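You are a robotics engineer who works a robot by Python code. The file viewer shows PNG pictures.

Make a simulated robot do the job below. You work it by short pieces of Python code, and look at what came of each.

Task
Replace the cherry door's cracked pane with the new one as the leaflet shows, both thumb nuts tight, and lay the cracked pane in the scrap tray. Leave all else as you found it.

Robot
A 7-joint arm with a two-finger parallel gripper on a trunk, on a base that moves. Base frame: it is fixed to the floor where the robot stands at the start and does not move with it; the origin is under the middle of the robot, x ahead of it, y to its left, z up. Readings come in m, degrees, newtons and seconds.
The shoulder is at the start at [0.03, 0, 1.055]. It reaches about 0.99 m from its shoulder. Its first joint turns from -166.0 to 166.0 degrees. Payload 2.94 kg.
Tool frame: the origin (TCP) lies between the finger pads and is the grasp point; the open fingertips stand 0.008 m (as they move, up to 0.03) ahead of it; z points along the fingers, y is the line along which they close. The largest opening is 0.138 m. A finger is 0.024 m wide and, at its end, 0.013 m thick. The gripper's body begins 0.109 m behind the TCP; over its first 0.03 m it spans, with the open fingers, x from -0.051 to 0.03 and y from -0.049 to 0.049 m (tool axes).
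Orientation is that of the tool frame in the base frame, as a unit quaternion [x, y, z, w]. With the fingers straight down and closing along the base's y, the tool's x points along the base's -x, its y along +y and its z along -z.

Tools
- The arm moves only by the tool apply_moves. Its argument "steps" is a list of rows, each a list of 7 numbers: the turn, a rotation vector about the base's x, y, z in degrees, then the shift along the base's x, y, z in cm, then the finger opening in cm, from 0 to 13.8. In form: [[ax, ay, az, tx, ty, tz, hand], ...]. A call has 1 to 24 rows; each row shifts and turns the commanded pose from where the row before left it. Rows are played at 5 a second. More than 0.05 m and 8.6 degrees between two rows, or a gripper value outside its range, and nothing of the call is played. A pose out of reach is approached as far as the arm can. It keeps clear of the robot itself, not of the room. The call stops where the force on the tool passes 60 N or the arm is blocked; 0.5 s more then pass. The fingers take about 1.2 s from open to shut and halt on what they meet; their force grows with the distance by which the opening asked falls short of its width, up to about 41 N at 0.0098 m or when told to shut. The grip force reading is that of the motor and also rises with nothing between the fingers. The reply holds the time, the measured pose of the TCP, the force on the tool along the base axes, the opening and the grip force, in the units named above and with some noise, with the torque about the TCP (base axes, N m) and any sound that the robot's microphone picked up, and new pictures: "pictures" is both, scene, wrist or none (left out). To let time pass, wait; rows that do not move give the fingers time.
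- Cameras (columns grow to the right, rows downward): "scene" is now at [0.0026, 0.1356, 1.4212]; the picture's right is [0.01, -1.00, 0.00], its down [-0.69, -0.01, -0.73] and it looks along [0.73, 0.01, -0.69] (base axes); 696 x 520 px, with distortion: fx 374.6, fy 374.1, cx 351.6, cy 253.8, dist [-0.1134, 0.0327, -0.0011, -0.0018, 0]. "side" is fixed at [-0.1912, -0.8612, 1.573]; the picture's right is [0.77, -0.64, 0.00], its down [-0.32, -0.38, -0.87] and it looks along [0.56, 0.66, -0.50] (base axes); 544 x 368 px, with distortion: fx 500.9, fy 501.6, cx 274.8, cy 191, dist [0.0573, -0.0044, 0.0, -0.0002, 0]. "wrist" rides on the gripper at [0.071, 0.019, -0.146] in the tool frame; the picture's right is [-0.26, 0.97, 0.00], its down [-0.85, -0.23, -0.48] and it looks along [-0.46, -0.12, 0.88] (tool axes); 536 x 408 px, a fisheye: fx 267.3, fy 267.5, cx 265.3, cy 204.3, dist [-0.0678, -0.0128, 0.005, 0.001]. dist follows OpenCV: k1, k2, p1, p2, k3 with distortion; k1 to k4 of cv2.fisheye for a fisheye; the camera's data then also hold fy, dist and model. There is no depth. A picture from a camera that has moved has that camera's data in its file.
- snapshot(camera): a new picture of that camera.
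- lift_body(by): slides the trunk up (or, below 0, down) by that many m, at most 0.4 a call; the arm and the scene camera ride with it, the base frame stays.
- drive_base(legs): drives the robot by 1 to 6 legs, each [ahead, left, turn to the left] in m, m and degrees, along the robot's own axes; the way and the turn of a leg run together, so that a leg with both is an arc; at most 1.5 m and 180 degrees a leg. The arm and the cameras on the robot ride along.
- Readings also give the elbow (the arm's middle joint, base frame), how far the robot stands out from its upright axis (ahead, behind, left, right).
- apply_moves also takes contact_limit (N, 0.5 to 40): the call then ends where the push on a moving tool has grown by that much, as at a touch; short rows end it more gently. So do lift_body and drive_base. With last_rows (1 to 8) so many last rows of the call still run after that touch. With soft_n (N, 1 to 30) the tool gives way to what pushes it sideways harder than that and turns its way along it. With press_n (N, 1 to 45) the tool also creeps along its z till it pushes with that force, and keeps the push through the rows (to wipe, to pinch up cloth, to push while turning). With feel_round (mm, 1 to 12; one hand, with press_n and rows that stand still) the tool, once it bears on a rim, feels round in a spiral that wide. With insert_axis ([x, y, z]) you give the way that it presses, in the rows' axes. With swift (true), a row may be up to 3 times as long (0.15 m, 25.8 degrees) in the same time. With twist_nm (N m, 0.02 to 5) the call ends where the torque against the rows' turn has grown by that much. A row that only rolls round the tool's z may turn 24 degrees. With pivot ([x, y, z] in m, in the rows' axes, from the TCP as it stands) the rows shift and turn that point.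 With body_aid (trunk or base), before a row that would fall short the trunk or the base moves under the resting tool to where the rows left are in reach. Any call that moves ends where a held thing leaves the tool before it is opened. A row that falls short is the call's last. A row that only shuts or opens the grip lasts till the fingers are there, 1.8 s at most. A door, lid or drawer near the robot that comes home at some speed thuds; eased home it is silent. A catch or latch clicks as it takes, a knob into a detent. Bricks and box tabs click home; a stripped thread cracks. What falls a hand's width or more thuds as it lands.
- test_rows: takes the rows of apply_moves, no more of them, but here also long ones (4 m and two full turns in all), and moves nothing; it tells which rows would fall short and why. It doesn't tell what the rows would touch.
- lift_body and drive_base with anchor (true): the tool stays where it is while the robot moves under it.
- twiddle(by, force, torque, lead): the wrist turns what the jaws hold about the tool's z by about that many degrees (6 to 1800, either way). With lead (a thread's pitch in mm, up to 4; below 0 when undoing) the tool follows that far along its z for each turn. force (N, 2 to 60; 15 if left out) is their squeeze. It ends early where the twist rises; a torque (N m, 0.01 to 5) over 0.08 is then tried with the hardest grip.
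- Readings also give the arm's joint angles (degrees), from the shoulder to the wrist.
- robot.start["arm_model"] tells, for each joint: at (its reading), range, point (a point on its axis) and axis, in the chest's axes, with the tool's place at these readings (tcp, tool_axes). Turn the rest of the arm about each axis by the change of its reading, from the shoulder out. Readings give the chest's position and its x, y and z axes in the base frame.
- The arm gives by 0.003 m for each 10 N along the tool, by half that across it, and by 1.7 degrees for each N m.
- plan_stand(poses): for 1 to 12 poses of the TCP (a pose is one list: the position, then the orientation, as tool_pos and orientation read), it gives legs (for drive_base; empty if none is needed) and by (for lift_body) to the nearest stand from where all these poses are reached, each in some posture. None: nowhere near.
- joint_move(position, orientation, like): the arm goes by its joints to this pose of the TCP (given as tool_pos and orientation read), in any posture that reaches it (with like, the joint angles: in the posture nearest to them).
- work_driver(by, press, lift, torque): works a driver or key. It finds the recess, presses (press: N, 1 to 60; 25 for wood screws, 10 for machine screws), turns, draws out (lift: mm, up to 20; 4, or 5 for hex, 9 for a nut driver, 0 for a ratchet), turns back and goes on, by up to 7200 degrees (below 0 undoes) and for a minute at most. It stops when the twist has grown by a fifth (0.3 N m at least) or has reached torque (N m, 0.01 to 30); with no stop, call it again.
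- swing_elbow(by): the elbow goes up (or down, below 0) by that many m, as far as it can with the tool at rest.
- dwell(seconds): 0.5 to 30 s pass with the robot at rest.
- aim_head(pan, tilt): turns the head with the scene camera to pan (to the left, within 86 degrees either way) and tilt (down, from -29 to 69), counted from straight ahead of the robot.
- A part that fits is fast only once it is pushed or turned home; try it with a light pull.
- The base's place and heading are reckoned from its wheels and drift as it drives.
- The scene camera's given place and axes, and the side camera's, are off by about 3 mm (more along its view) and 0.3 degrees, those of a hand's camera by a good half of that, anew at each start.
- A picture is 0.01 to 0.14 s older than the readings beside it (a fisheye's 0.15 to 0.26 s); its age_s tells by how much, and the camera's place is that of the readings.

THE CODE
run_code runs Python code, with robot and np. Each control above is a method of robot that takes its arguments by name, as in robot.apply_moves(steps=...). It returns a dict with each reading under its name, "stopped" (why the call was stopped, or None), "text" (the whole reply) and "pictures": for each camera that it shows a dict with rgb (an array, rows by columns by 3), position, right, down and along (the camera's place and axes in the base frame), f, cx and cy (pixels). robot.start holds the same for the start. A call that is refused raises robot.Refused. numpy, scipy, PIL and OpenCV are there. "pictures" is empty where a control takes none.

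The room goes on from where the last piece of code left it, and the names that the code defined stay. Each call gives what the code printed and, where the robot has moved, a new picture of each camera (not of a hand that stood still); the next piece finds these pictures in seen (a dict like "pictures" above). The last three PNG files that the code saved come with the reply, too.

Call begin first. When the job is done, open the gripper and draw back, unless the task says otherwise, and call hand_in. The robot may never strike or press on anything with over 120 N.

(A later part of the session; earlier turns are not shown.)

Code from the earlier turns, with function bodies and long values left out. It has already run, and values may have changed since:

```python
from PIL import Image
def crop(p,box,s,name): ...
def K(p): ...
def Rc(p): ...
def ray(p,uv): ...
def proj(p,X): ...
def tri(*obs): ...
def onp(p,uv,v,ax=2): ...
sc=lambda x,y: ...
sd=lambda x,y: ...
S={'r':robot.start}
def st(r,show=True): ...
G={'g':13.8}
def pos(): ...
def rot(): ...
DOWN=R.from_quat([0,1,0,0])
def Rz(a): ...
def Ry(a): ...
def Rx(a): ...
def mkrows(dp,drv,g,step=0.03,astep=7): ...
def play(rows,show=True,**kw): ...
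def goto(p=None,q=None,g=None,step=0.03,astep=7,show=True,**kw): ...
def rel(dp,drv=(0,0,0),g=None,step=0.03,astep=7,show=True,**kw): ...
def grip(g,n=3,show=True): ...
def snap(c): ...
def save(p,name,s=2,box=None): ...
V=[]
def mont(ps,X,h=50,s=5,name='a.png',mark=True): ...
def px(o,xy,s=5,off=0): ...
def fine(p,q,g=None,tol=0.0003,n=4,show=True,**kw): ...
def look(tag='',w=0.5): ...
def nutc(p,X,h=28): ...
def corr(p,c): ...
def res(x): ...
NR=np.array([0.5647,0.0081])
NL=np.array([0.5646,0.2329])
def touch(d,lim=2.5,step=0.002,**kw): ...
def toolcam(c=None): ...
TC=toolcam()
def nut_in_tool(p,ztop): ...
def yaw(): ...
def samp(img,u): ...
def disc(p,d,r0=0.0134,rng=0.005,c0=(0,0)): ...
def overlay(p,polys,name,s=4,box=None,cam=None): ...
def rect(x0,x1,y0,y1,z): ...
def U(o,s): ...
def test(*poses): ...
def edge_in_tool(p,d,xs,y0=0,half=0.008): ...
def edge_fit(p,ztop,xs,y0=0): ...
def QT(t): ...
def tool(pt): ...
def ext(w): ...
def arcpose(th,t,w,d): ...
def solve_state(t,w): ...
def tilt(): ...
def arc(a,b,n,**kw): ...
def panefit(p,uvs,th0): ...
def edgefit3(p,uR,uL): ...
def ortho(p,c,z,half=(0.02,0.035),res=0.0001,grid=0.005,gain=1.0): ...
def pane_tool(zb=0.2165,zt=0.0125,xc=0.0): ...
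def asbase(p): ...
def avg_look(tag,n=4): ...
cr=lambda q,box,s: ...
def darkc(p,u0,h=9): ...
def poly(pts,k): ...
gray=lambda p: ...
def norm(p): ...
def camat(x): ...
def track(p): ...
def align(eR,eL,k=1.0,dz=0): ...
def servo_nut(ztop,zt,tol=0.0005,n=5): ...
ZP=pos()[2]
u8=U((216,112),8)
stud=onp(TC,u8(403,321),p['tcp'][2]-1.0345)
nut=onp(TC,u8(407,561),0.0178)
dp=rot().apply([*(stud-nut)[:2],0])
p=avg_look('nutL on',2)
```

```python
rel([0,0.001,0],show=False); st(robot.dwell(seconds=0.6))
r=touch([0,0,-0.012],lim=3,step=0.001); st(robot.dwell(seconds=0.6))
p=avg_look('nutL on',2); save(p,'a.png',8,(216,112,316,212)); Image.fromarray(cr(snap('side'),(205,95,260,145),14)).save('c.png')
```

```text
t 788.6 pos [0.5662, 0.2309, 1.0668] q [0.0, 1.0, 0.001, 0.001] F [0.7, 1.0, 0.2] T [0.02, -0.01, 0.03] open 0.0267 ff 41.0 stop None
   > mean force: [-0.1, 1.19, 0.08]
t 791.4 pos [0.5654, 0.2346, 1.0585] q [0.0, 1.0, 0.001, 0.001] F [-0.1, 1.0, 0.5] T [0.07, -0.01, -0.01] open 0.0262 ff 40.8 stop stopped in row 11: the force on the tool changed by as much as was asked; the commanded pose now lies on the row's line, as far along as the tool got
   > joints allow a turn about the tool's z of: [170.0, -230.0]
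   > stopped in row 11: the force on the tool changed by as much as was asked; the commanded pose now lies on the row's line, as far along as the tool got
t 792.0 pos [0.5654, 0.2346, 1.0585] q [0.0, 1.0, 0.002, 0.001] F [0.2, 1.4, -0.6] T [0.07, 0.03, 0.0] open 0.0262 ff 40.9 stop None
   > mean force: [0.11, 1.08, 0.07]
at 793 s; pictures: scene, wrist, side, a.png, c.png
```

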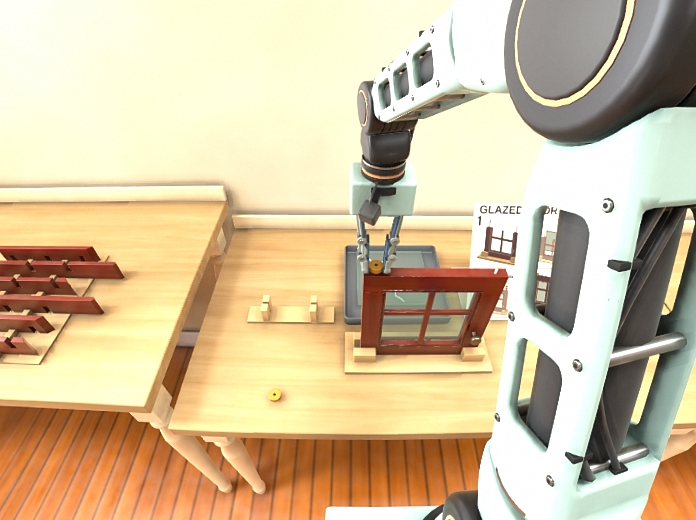

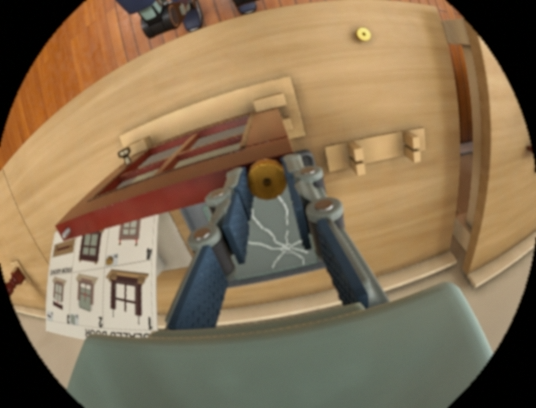

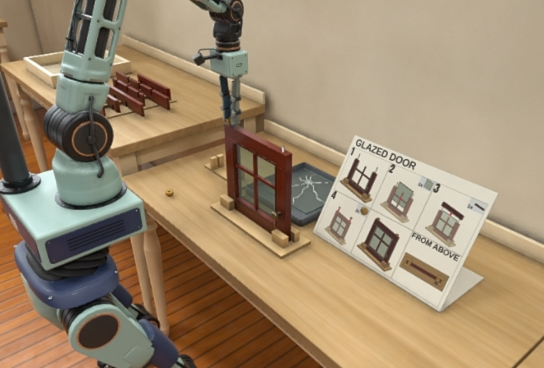

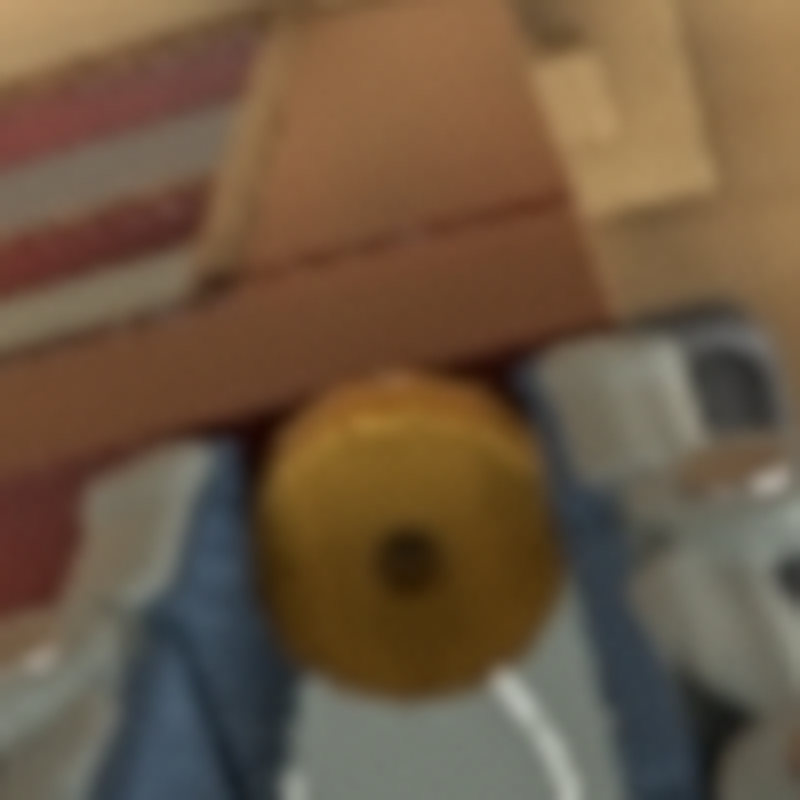

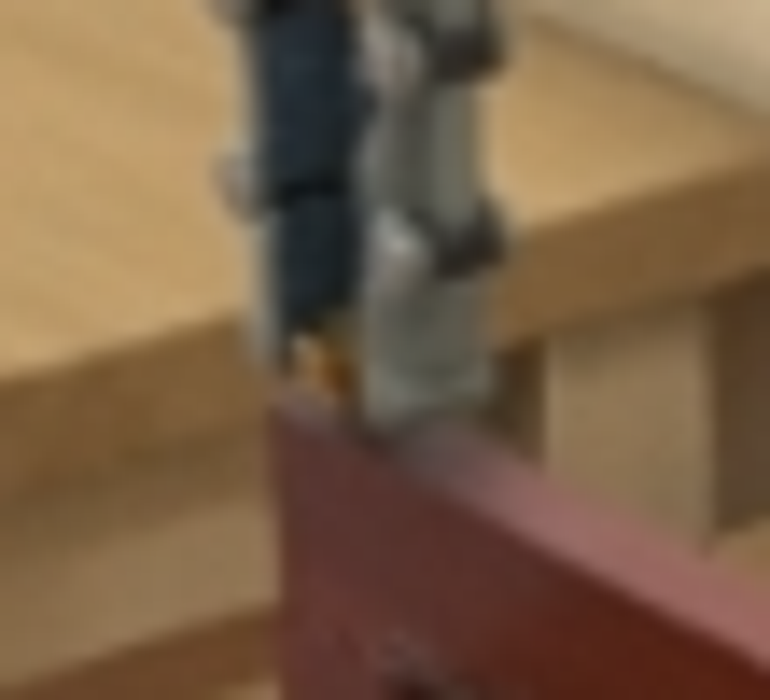

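```python
grip(4.0,2)
def servo_nut(ztop,zt,tol=0.0006,n=6):
    for i in range(n):
        p=avg_look('servo',2); e,s=disc(p,pos()[2]-ztop); e=e-[0.0006,-0.0003]; dz=zt-pos()[2]
        print('  off',(e[:2]*1000).round(1),'dz',round(dz*1000,1),pos(),round(s,3))
        if np.abs(e[:2]).max()<=tol and abs(dz)<0.0012: break
        d=rot().apply([e[0],e[1],0]); d[2]=dz
        rel(d*(0.9 if i==0 else 0.6),step=0.008,show=False)
    return p
servo_nut(1.0405,1.060)
r=st(robot.twiddle(by=720,force=15,lead=1.0)); print(r['joint angles'],yaw())
p=avg_look('L in1',2); print(disc(p,pos()[2]-1.0385)); save(p,'a.png',8,(216,132,316,232)); Image.fromarray(cr(snap('side'),(205,95,260,145),14)).save('c.png')
```

```text
t 793.7 pos [0.5658, 0.2332, 1.0585] q [0.0, 1.0, -0.001, -0.003] F [-0.1, -0.2, 0.3] T [0.01, -0.01, -0.01] open 0.04 ff 0.1 stop None
   > mean force: [0.26, 0.88, 0.01]
   > joints allow a turn about the tool's z of: [170.0, -230.0]
  off [ 0.8 -0.6] dz 1.5 [0.5658 0.2334 1.0585] 0.077
  off [-0.1  0.5] dz -0.3 [0.5638 0.2319 1.0603] 0.076
t 840.7 pos [0.5654, 0.2341, 1.0585] q [0.003, 1.0, -0.006, -0.004] F [0.9, -0.1, -0.4] T [0.0, 0.0, 0.0] open 0.0397 ff 0.0 stop None
   > mean force: [-0.16, -0.1, -0.14]
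   > fingers rolled: 720.0
   > strokes: 6
[-7.2, 17.9, 5.9, 104.4, -2.7, 58.3, 14.5] -0.3465168378981764
(array([ 0.0005 , -0.00175]), np.float32(0.07504943))
at 842 s; pictures: scene, wrist, side, a.png, c.png
```

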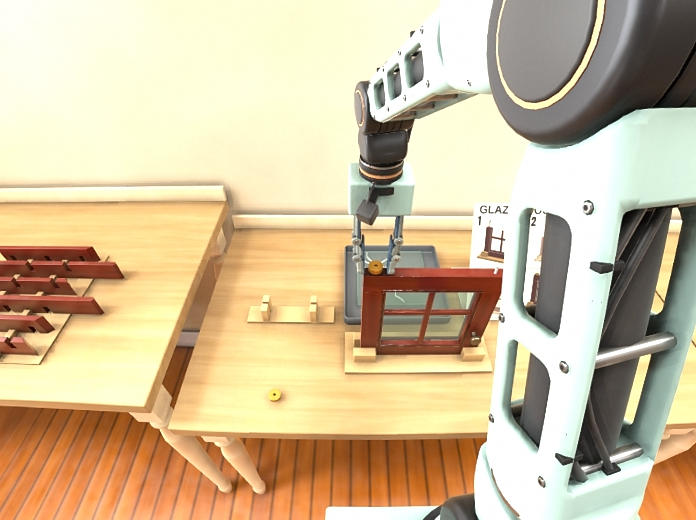

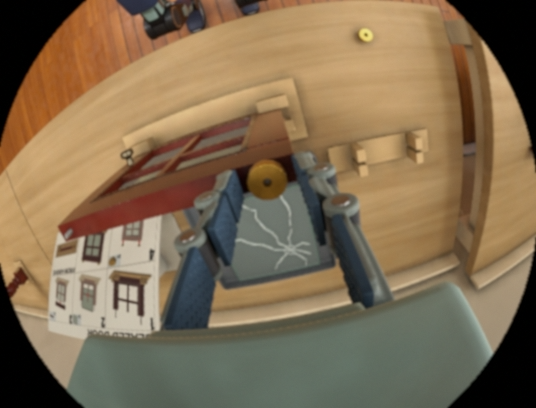

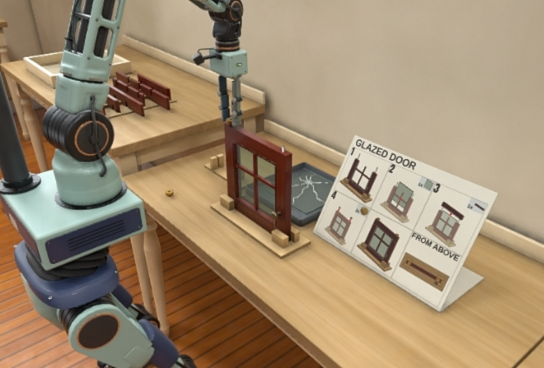

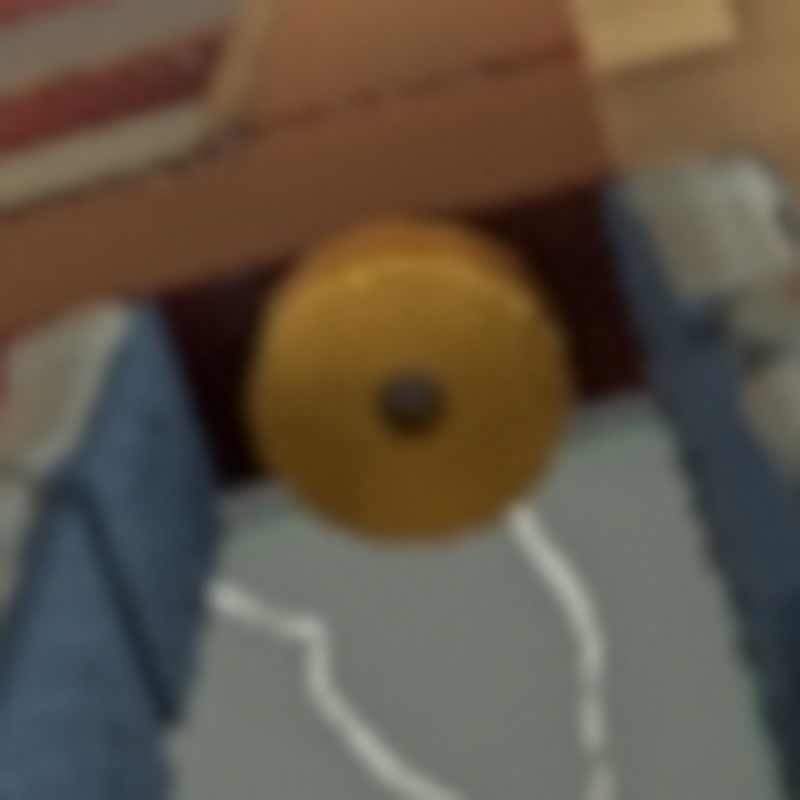

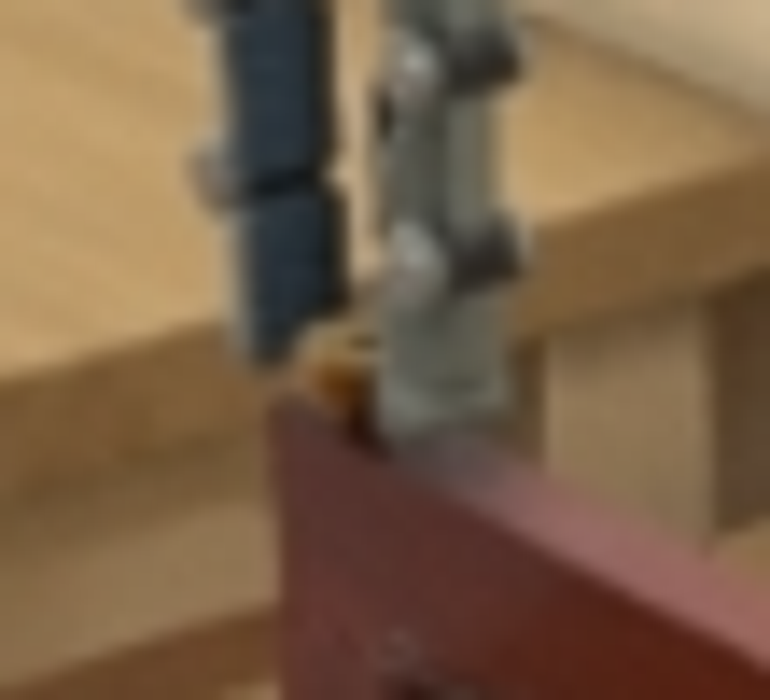

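```python
G['g']=4.0
goto(None,DOWN,show=False); servo_nut(1.0385,1.058)
r=st(robot.twiddle(by=900,force=15,lead=1.0)); print(r['joint angles'],yaw())
p=avg_look('L in2',2); print(disc(p,pos()[2]-1.0362)); save(p,'a.png',8,(216,132,316,232)); Image.fromarray(cr(snap('side'),(205,95,260,145),14)).save('c.png')
```

```text
off [-0.8 -1.7] dz -0.2 [0.5651 0.2329 1.0582] 0.073
  off [0.8 0.7] dz 0.9 [0.5651 0.2319 1.0571] 0.074
  off [0.8 0.8] dz 0.9 [0.5651 0.2319 1.0571] 0.075
  off [-0.2 -0.2] dz -0.2 [0.5639 0.2323 1.0582] 0.072
t 915.3 pos [0.5651, 0.2343, 1.0569] q [-0.303, 0.953, -0.001, 0.001] F [0.0, 0.0, 0.0] T [0.01, -0.03, 0.01] open 0.0375 ff 0.4 stop it turns too hard, or the strokes slip, at about 0.32 N m
   > mean force: [-0.16, 0.05, 0.01]
   > fingers rolled: 805.0
   > strokes: 9
   > stopped: it turns too hard, or the strokes slip, at about 0.32 N m
[-3.7, 17.9, 9.8, 104.9, -3.5, 57.5, -20.5] 35.275524655101464
(array([0.00025, 0.00025]), np.float32(0.061797213))
at 916 s; pictures: scene, wrist, side, a.png, c.png
```

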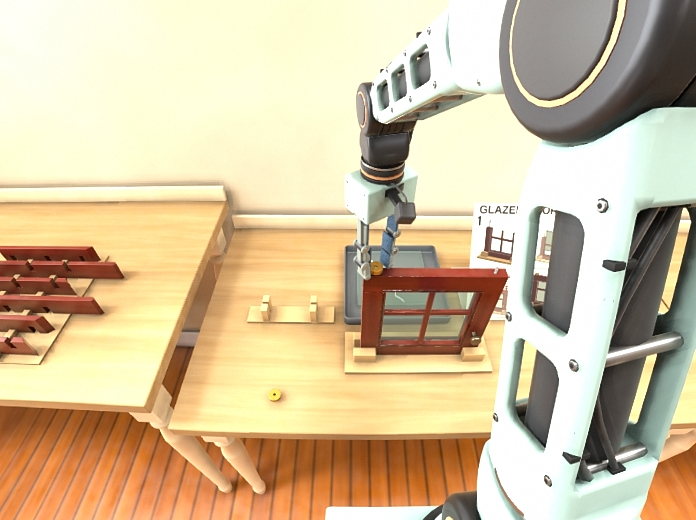

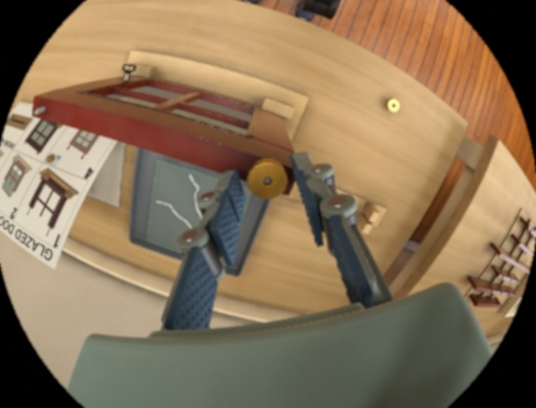

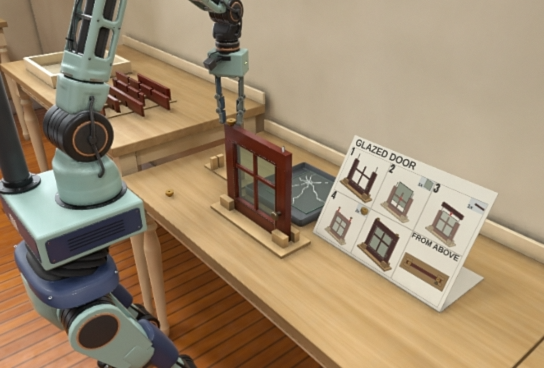

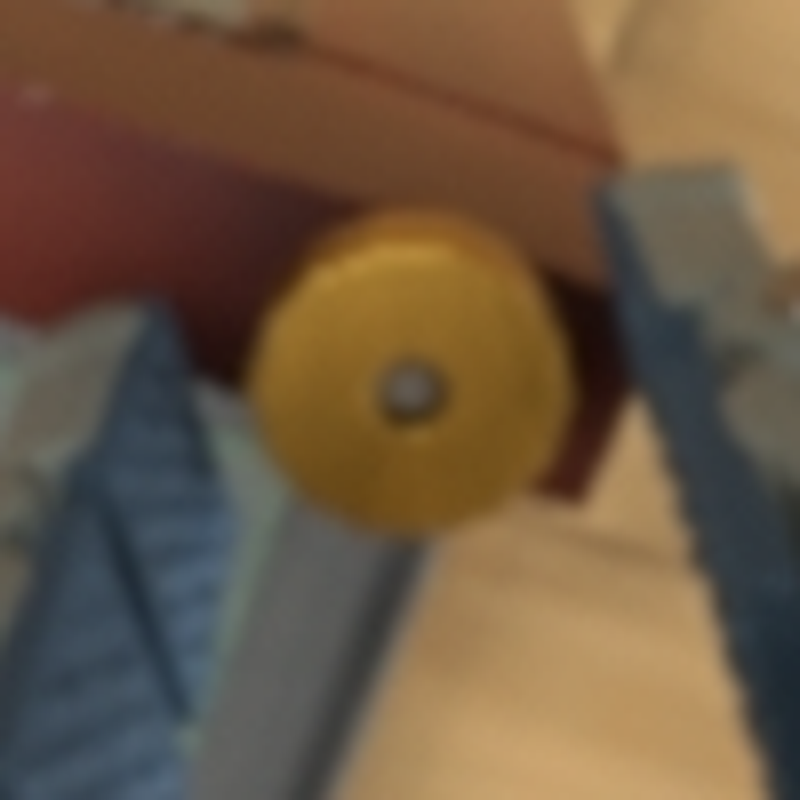

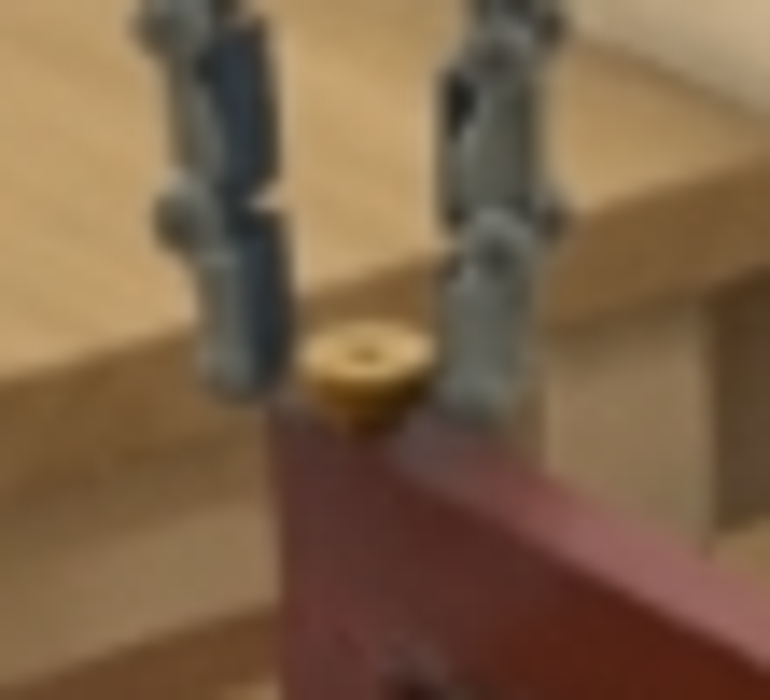

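```python
G['g']=4.2
rel([0,0,0.05],step=0.01,show=False)
goto([0.47,0.42,1.10],DOWN,show=False); goto([0.4517,0.4403,0.80],DOWN,show=False)
p=avg_look('nutR table',2); e,s=disc(p,pos()[2]-0.7535); e=e-[0.0006,-0.0003]; print(e,s,pos())
d=rot().apply([e[0],e[1],0]); d[2]=0.7735-pos()[2]; touch(d,lim=4,step=0.003)
p=avg_look('nutR table',2); print(disc(p,pos()[2]-0.7535))
grip(3.0,1,show=False); grip(1.5,3); ZP=pos()[2]
rel([0,0,0.03],step=0.01,show=False)
goto([0.45,0.40,1.12],DOWN,show=False); goto([0.50,0.10,1.13],DOWN,show=False); goto([*NR,1.13],DOWN,show=False)
goto([*NR,1.12],DOWN)
p=avg_look('nutR over'); print(disc(p,ZP-0.7535)); save(p,'a.png',8,(216,112,316,212))
```

```text
[-0.00135 -0.0003 ] 0.047980644 [0.4526 0.4416 0.8012]
t 925.8 pos [0.4515, 0.4405, 0.7709] q [-0.001, 1.0, 0.0, 0.0] F [-0.3, -0.1, 0.8] T [0.02, 0.0, -0.01] open 0.0417 ff 0.2 stop None
   > joints allow a turn about the tool's z of: [180.0, -270.0]
(array([-0.0005, -0.0005]), np.float32(0.04667855))
t 928.5 pos [0.4516, 0.4405, 0.7711] q [0.003, 1.0, 0.001, -0.004] F [0.4, 0.3, 0.4] T [0.02, 0.01, 0.01] open 0.0247 ff 34.6 stop None
   > mean force: [-0.15, 0.17, 0.01]
   > joints allow a turn about the tool's z of: [180.0, -270.0]
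t 936.5 pos [0.5636, 0.0053, 1.1217] q [-0.002, 1.0, -0.001, 0.0] F [0.2, -0.5, -0.2] T [0.0, -0.01, -0.01] open 0.0247 ff 34.4 stop None
   > joints allow a turn about the tool's z of: [200.0, -160.0]
(array([ 0.0005, -0.0001]), np.float32(0.091192126))
at 937 s; pictures: scene, wrist, side, a.png
```

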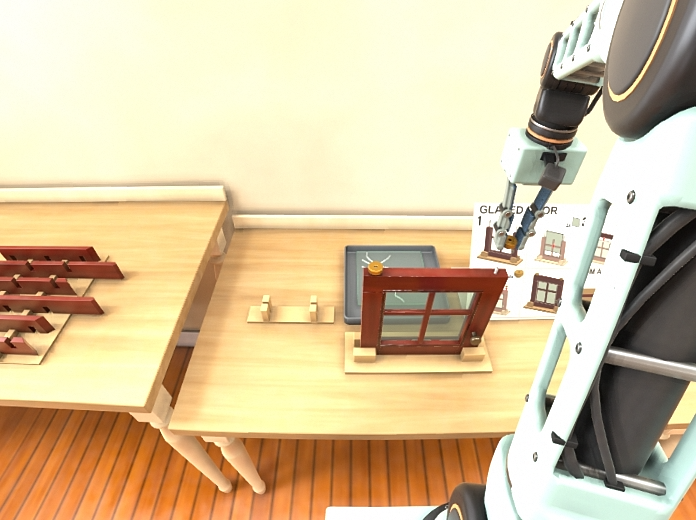

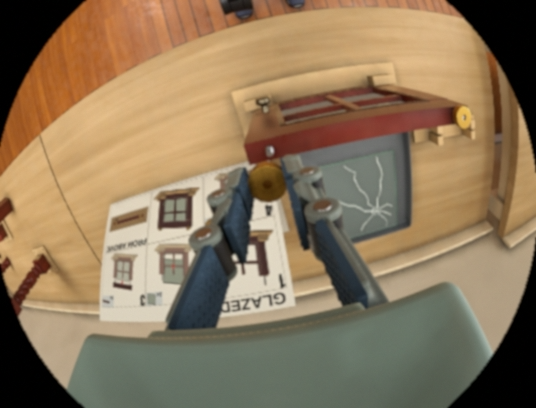

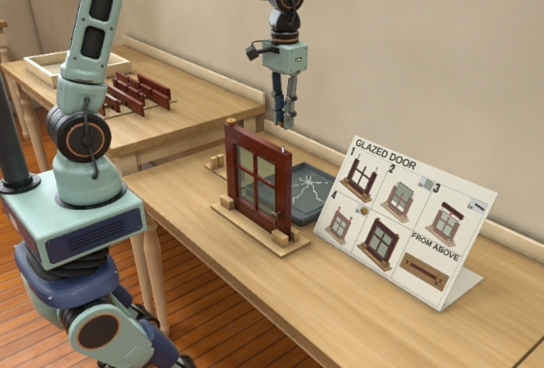

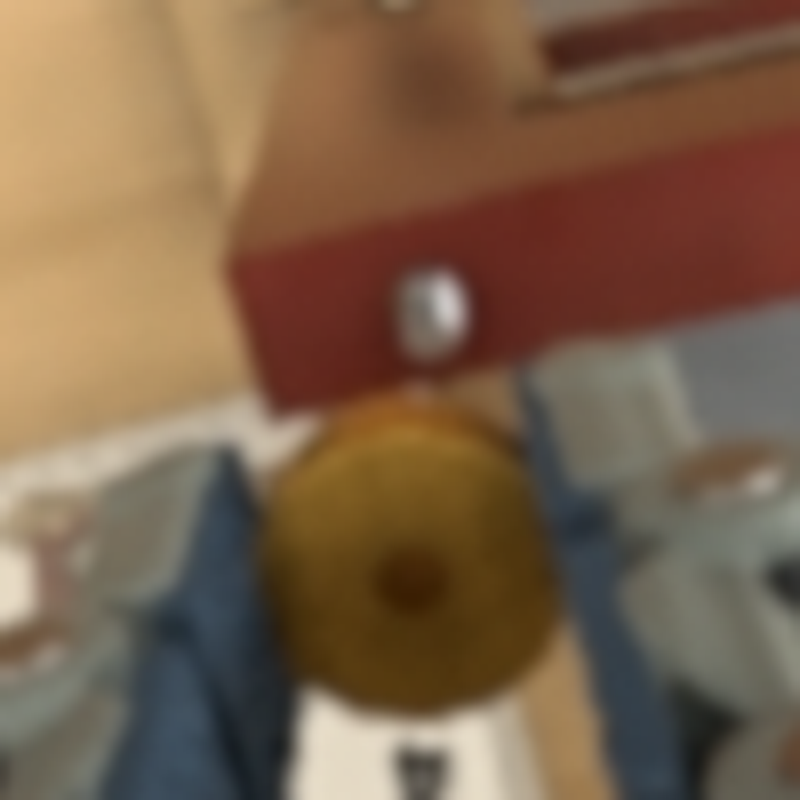

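```python
stud=onp(TC,u8(432,330),p['tcp'][2]-1.0345); nut=onp(TC,u8(411,580),0.0178); print(stud,nut,'world',p['tcp']+p['q'].apply(stud))
dp=rot().apply([*(stud-nut)[:2],0]); dp[2]=1.072-pos()[2]; print(dp)
rel(dp,step=0.006)
r=touch([0,0,-0.02],lim=2.5,step=0.001); st(robot.dwell(seconds=0.6))
p=avg_look('nutR on',2); save(p,'a.png',8,(216,112,316,212)); Image.fromarray(cr(snap('side'),(255,120,310,170),14)).save('c.png')
```

```text
[-0.001   0.002   0.0861] [-0.0009 -0.0007  0.0178] world [0.564996 0.008602 1.0345  ]
[ 9.45998054e-05  2.70019460e-03 -4.86000000e-02]
t 939.6 pos [0.5649, 0.0101, 1.0718] q [-0.001, 1.0, 0.0, 0.0] F [-0.8, -1.1, -0.2] T [0.0, 0.0, 0.01] open 0.0247 ff 34.0 stop None
   > joints allow a turn about the tool's z of: [240.0, -160.0]
t 941.6 pos [0.5643, 0.0117, 1.0653] q [-0.002, 1.0, -0.001, 0.0] F [0.9, -0.4, -0.2] T [0.01, 0.01, -0.01] open 0.0247 ff 34.1 stop stopped in row 8: the force on the tool changed by as much as was asked; the commanded pose now lies on the row's line, as far along as the tool got
   > joints allow a turn about the tool's z of: [240.0, -160.0]
   > stopped in row 8: the force on the tool changed by as much as was asked; the commanded pose now lies on the row's line, as far along as the tool got
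t 942.2 pos [0.5643, 0.0116, 1.0653] q [-0.001, 1.0, 0.0, 0.0] F [0.1, 0.2, -0.4] T [0.0, -0.03, -0.01] open 0.0247 ff 33.7 stop None
   > mean force: [0.0, -0.04, 0.3]
at 943 s; pictures: scene, wrist, side, a.png, c.png
```

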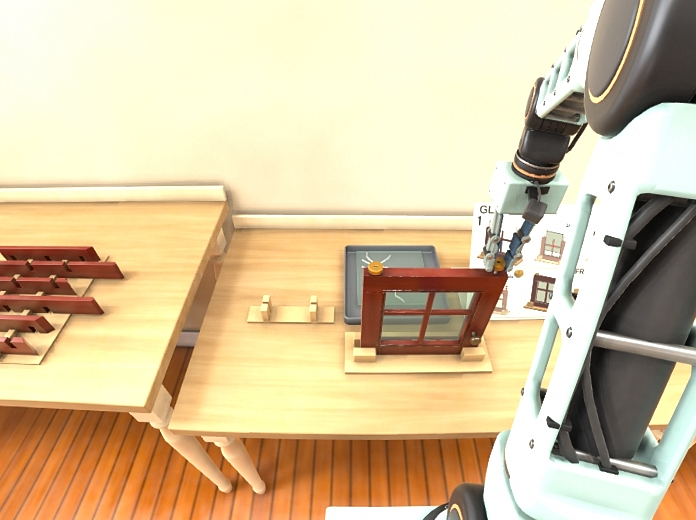

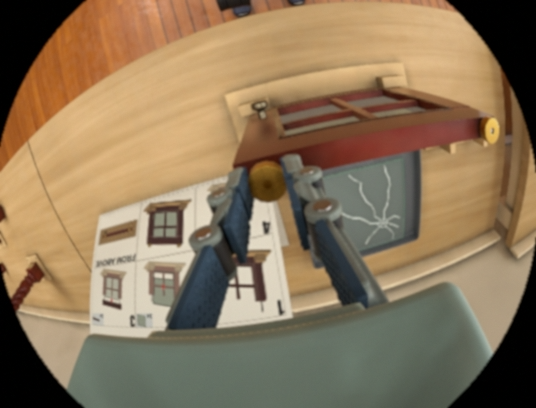

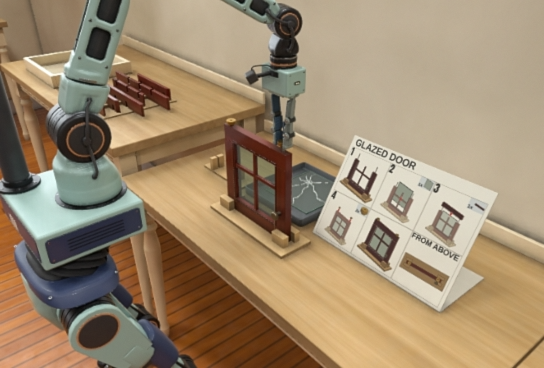

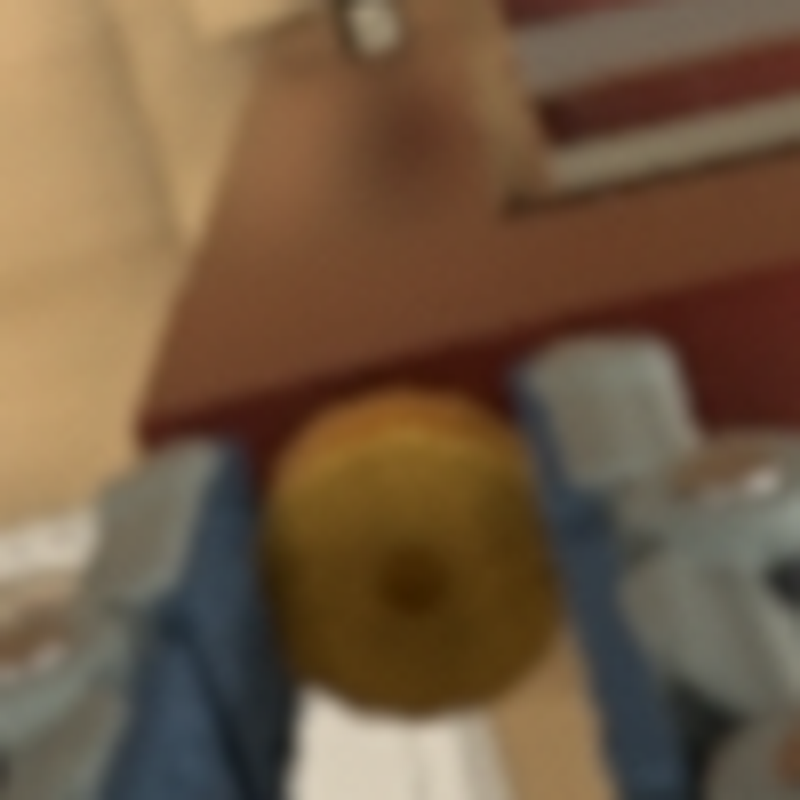

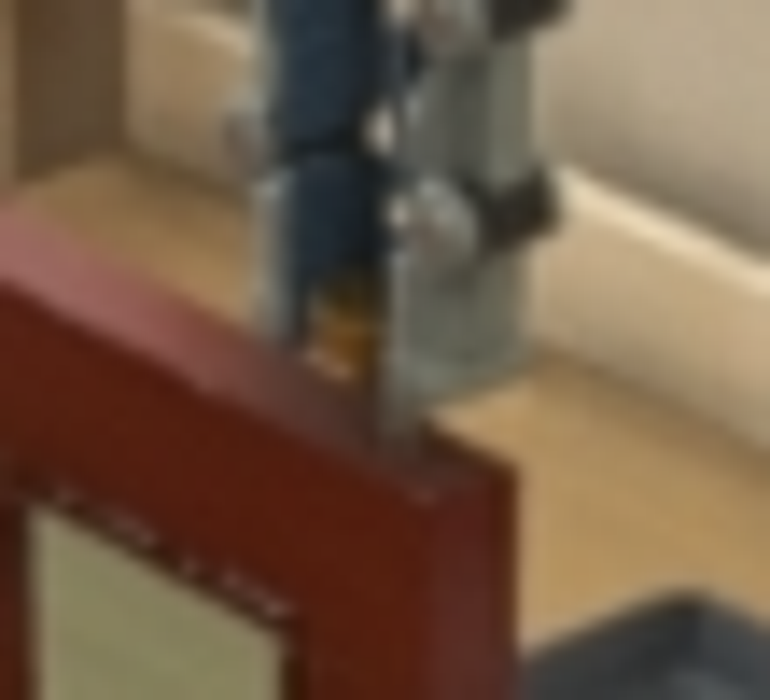

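```python
pO=[v for v in V if v['tag']=='nutR over'][0]
cO=onp(TC,u8(229,265),pO['tcp'][2]-1.023); cN=onp(TC,u8(139,438),0.0315+0.0115)
studN=cN[:2]+(stud-cO)[:2]; print(cO,cN,'stud now',studN,'err',studN-nut[:2])
e=studN-nut[:2]; dp=rot().apply([e[0],e[1],0]); dp[2]=0.002
rel(dp,show=False); p=avg_look('nutR on',2); save(p,'b.png',8,(216,112,316,212)); print(pos())
r=touch([0,0,-0.014],lim=2.5,step=0.001); st(robot.dwell(seconds=0.6))
p=avg_look('nutR on',2); save(p,'a.png',8,(216,112,316,212))
```

```text
[ 0.0097 -0.0197  0.0976] [ 0.0093 -0.0245  0.043 ] stud now [-0.0014 -0.0028] err [-0.0005 -0.0021]
[0.5637 0.009  1.0676]
t 947.9 pos [0.5647, 0.0087, 1.0573] q [-0.001, 1.0, -0.001, 0.0] F [0.1, -0.2, 0.9] T [-0.01, 0.04, 0.0] open 0.0247 ff 34.0 stop stopped in row 13: the force on the tool changed by as much as was asked; the commanded pose now lies on the row's line, as far along as the tool got
   > joints allow a turn about the tool's z of: [240.0, -160.0]
   > stopped in row 13: the force on the tool changed by as much as was asked; the commanded pose now lies on the row's line, as far along as the tool got
t 948.5 pos [0.5647, 0.0087, 1.0573] q [-0.001, 1.0, -0.001, 0.0] F [1.5, -0.3, 0.8] T [-0.03, 0.07, 0.01] open 0.0247 ff 34.6 stop None
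   > mean force: [0.32, -0.08, 0.45]
at 950 s; pictures: scene, wrist, side, b.png, a.png
```

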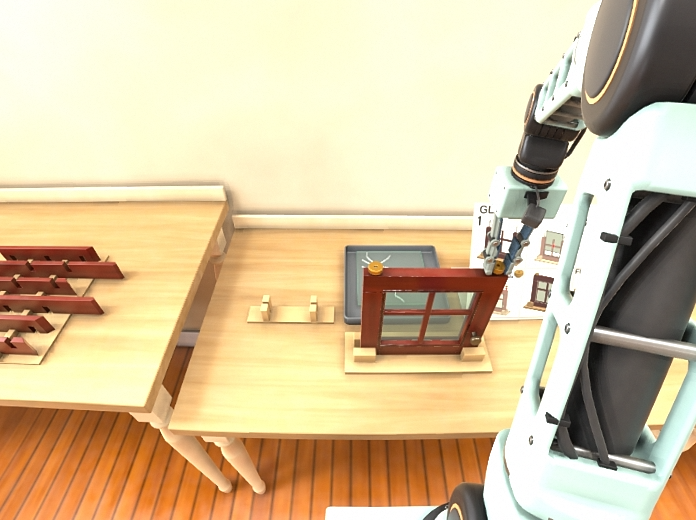

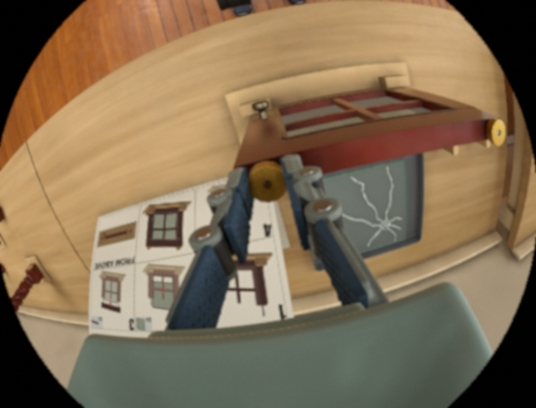

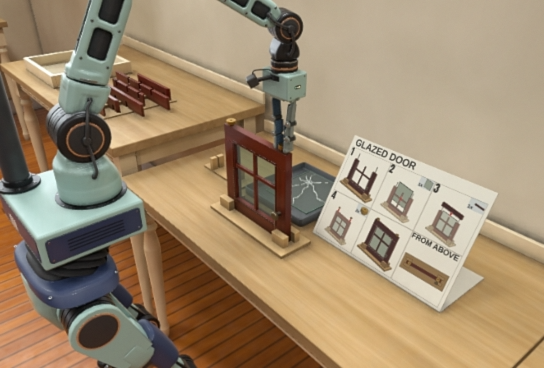

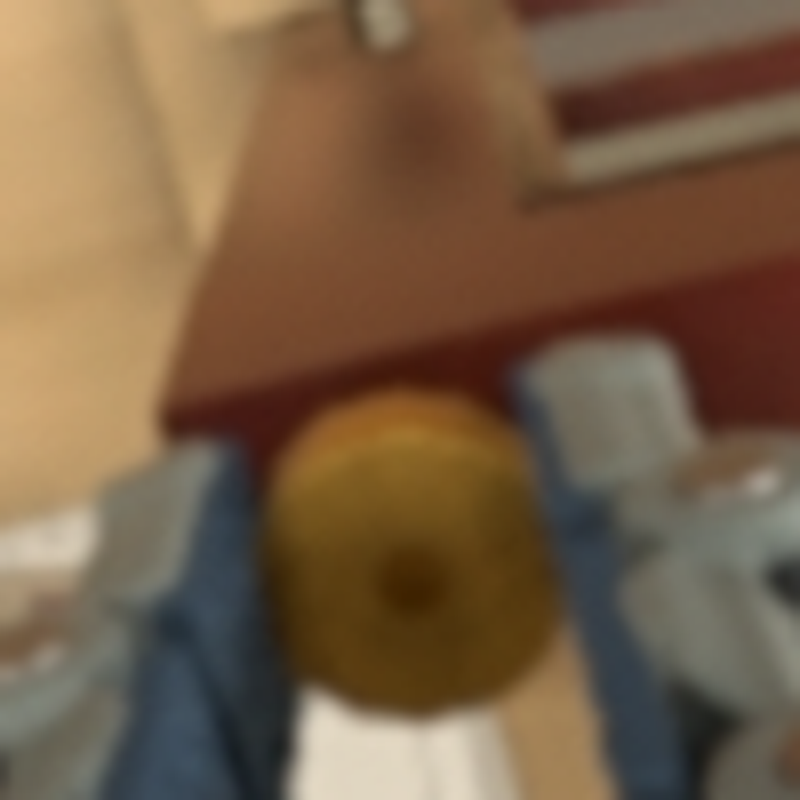

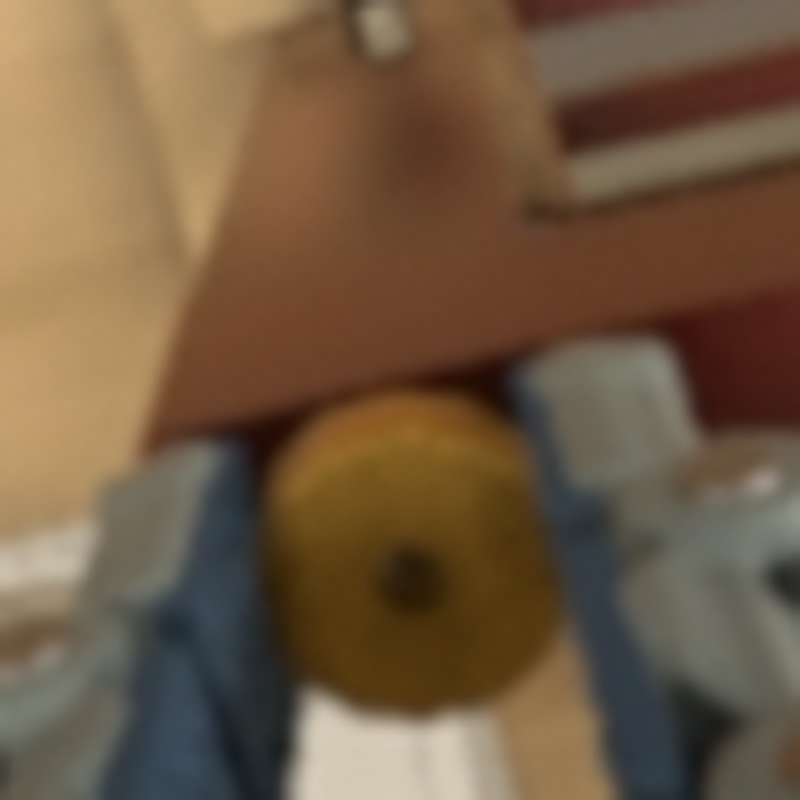

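```python
grip(4.0,2)
servo_nut(1.0402,1.060)
r=st(robot.twiddle(by=720,force=15,lead=1.0)); print(r['joint angles'],yaw())
p=avg_look('R in1',2); print(disc(p,pos()[2]-1.0385)); save(p,'a.png',8,(216,132,316,232)); Image.fromarray(cr(snap('side'),(255,120,310,170),14)).save('c.png')
```

```text
t 950.3 pos [0.5647, 0.0082, 1.0573] q [0.004, 1.0, 0.0, -0.001] F [-0.3, 0.3, 0.6] T [0.07, 0.0, 0.02] open 0.0399 ff 0.8 stop None
   > mean force: [-0.16, 0.15, 0.0]
   > joints allow a turn about the tool's z of: [240.0, -160.0]
  off [-0.1  0.9] dz 2.6 [0.5647 0.0082 1.0574] 0.067
  off [0.3 0.5] dz 0.5 [0.5648 0.0089 1.0595] 0.067
t 990.2 pos [0.5638, 0.0078, 1.0583] q [1.0, -0.007, 0.001, 0.003] F [-0.2, -0.2, -0.2] T [-0.01, -0.02, 0.03] open 0.0379 ff 0.3 stop None
   > mean force: [0.1, -0.12, -0.06]
   > fingers rolled: 720.0
   > strokes: 5
[-24.9, 27.1, -53.1, 103.1, 24.2, 61.8, 143.8] 179.1982223259401
(array([ 0.00085, -0.00155]), np.float32(0.057557527))
at 991 s; pictures: scene, wrist, side, a.png, c.png
```

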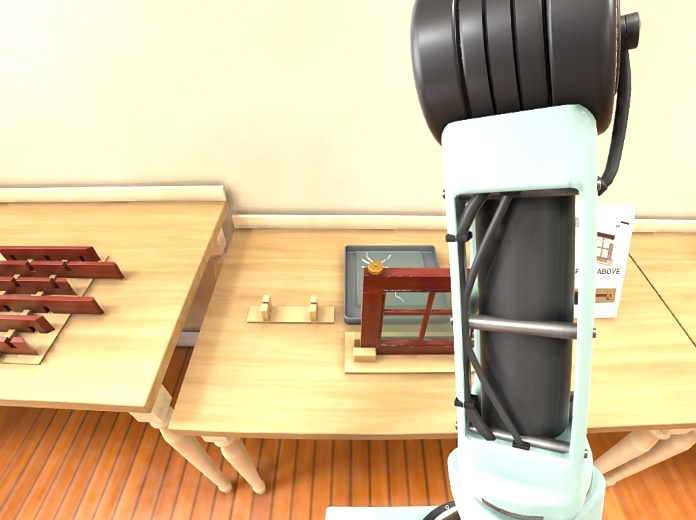

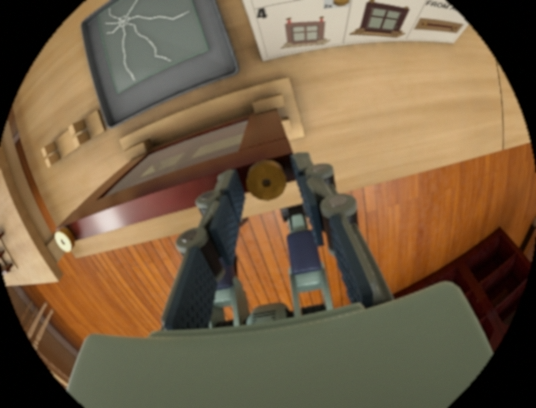

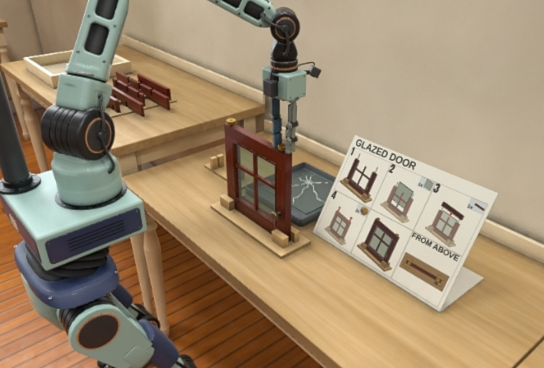

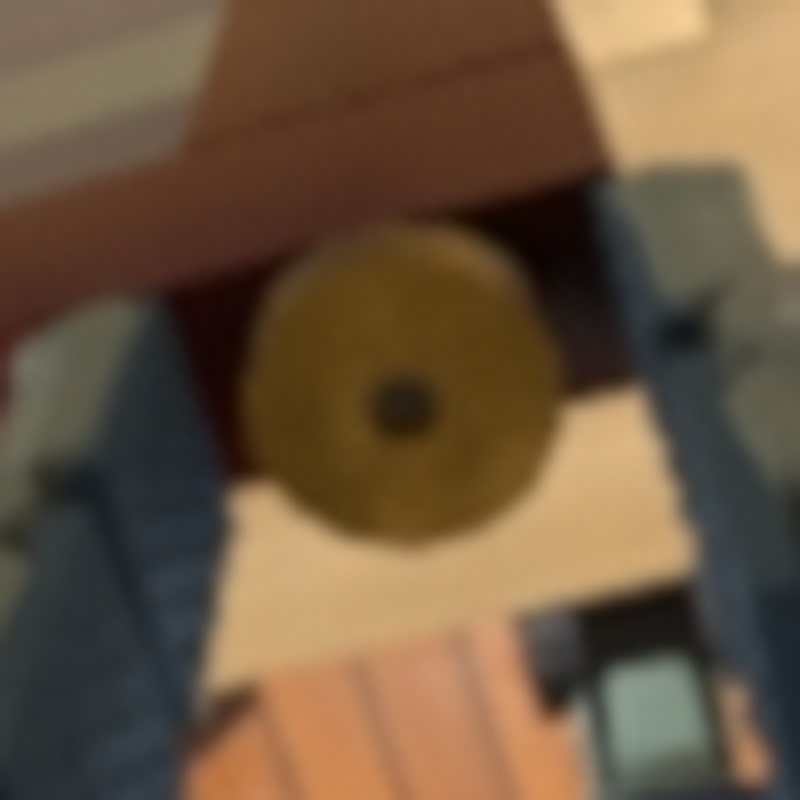

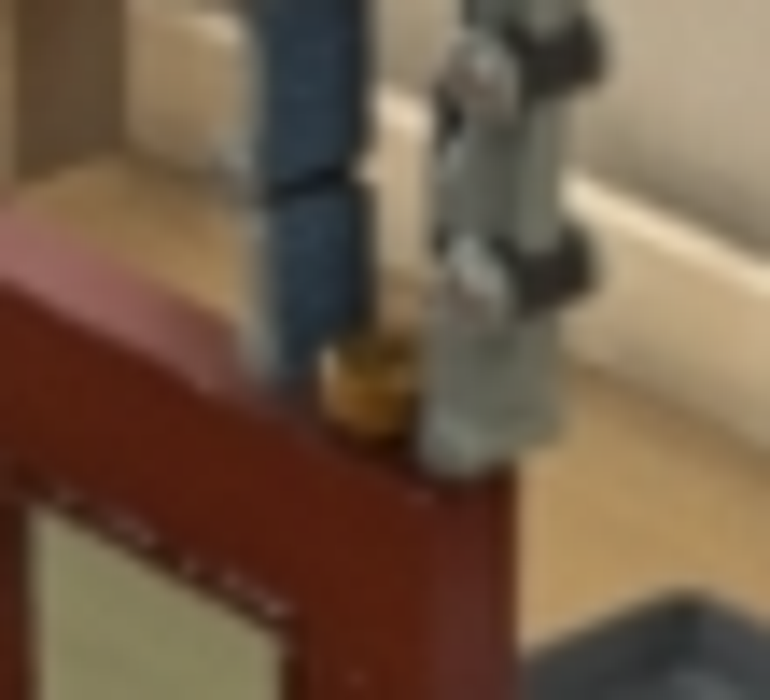

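```python
G['g']=4.2
rel([0,0,0.001],[0,0,360-yaw()],astep=6,show=False); print(yaw(),S['r']['joint angles'])
goto(None,DOWN,g=4.0,show=False); servo_nut(1.0383,1.058)
r=st(robot.twiddle(by=900,force=15,lead=1.0)); print(r['joint angles'],yaw())
p=avg_look('R in2',2); print(disc(p,pos()[2]-1.0362)); save(p,'a.png',8,(216,132,316,232)); Image.fromarray(cr(snap('side'),(255,120,310,170),14)).save('c.png')
```

```text
0.22918304165708572 [3.7, 19.4, -15.6, 102.9, 6.0, 58.6, -22.0]
  off [0.2 0.3] dz 0.0 [0.5655 0.0097 1.058 ] 0.066
t 1059.9 pos [0.5655, 0.0085, 1.0517] q [0.979, 0.206, 0.002, -0.005] F [0.5, -0.1, -0.3] T [0.02, 0.01, 0.02] open 0.0378 ff 0.0 stop it turns too hard, or the strokes slip, at about 0.33 N m
   > mean force: [-0.07, -0.18, -0.18]
   > fingers rolled: 816.0
   > strokes: 8
   > stopped: it turns too hard, or the strokes slip, at about 0.33 N m
[-22.4, 26.7, -50.2, 103.3, 23.9, 61.1, 119.6] -156.2360145508308
(array([0.0006, 0.0005]), np.float32(0.056156274))
at 1061 s; pictures: scene, wrist, side, a.png, c.png
```

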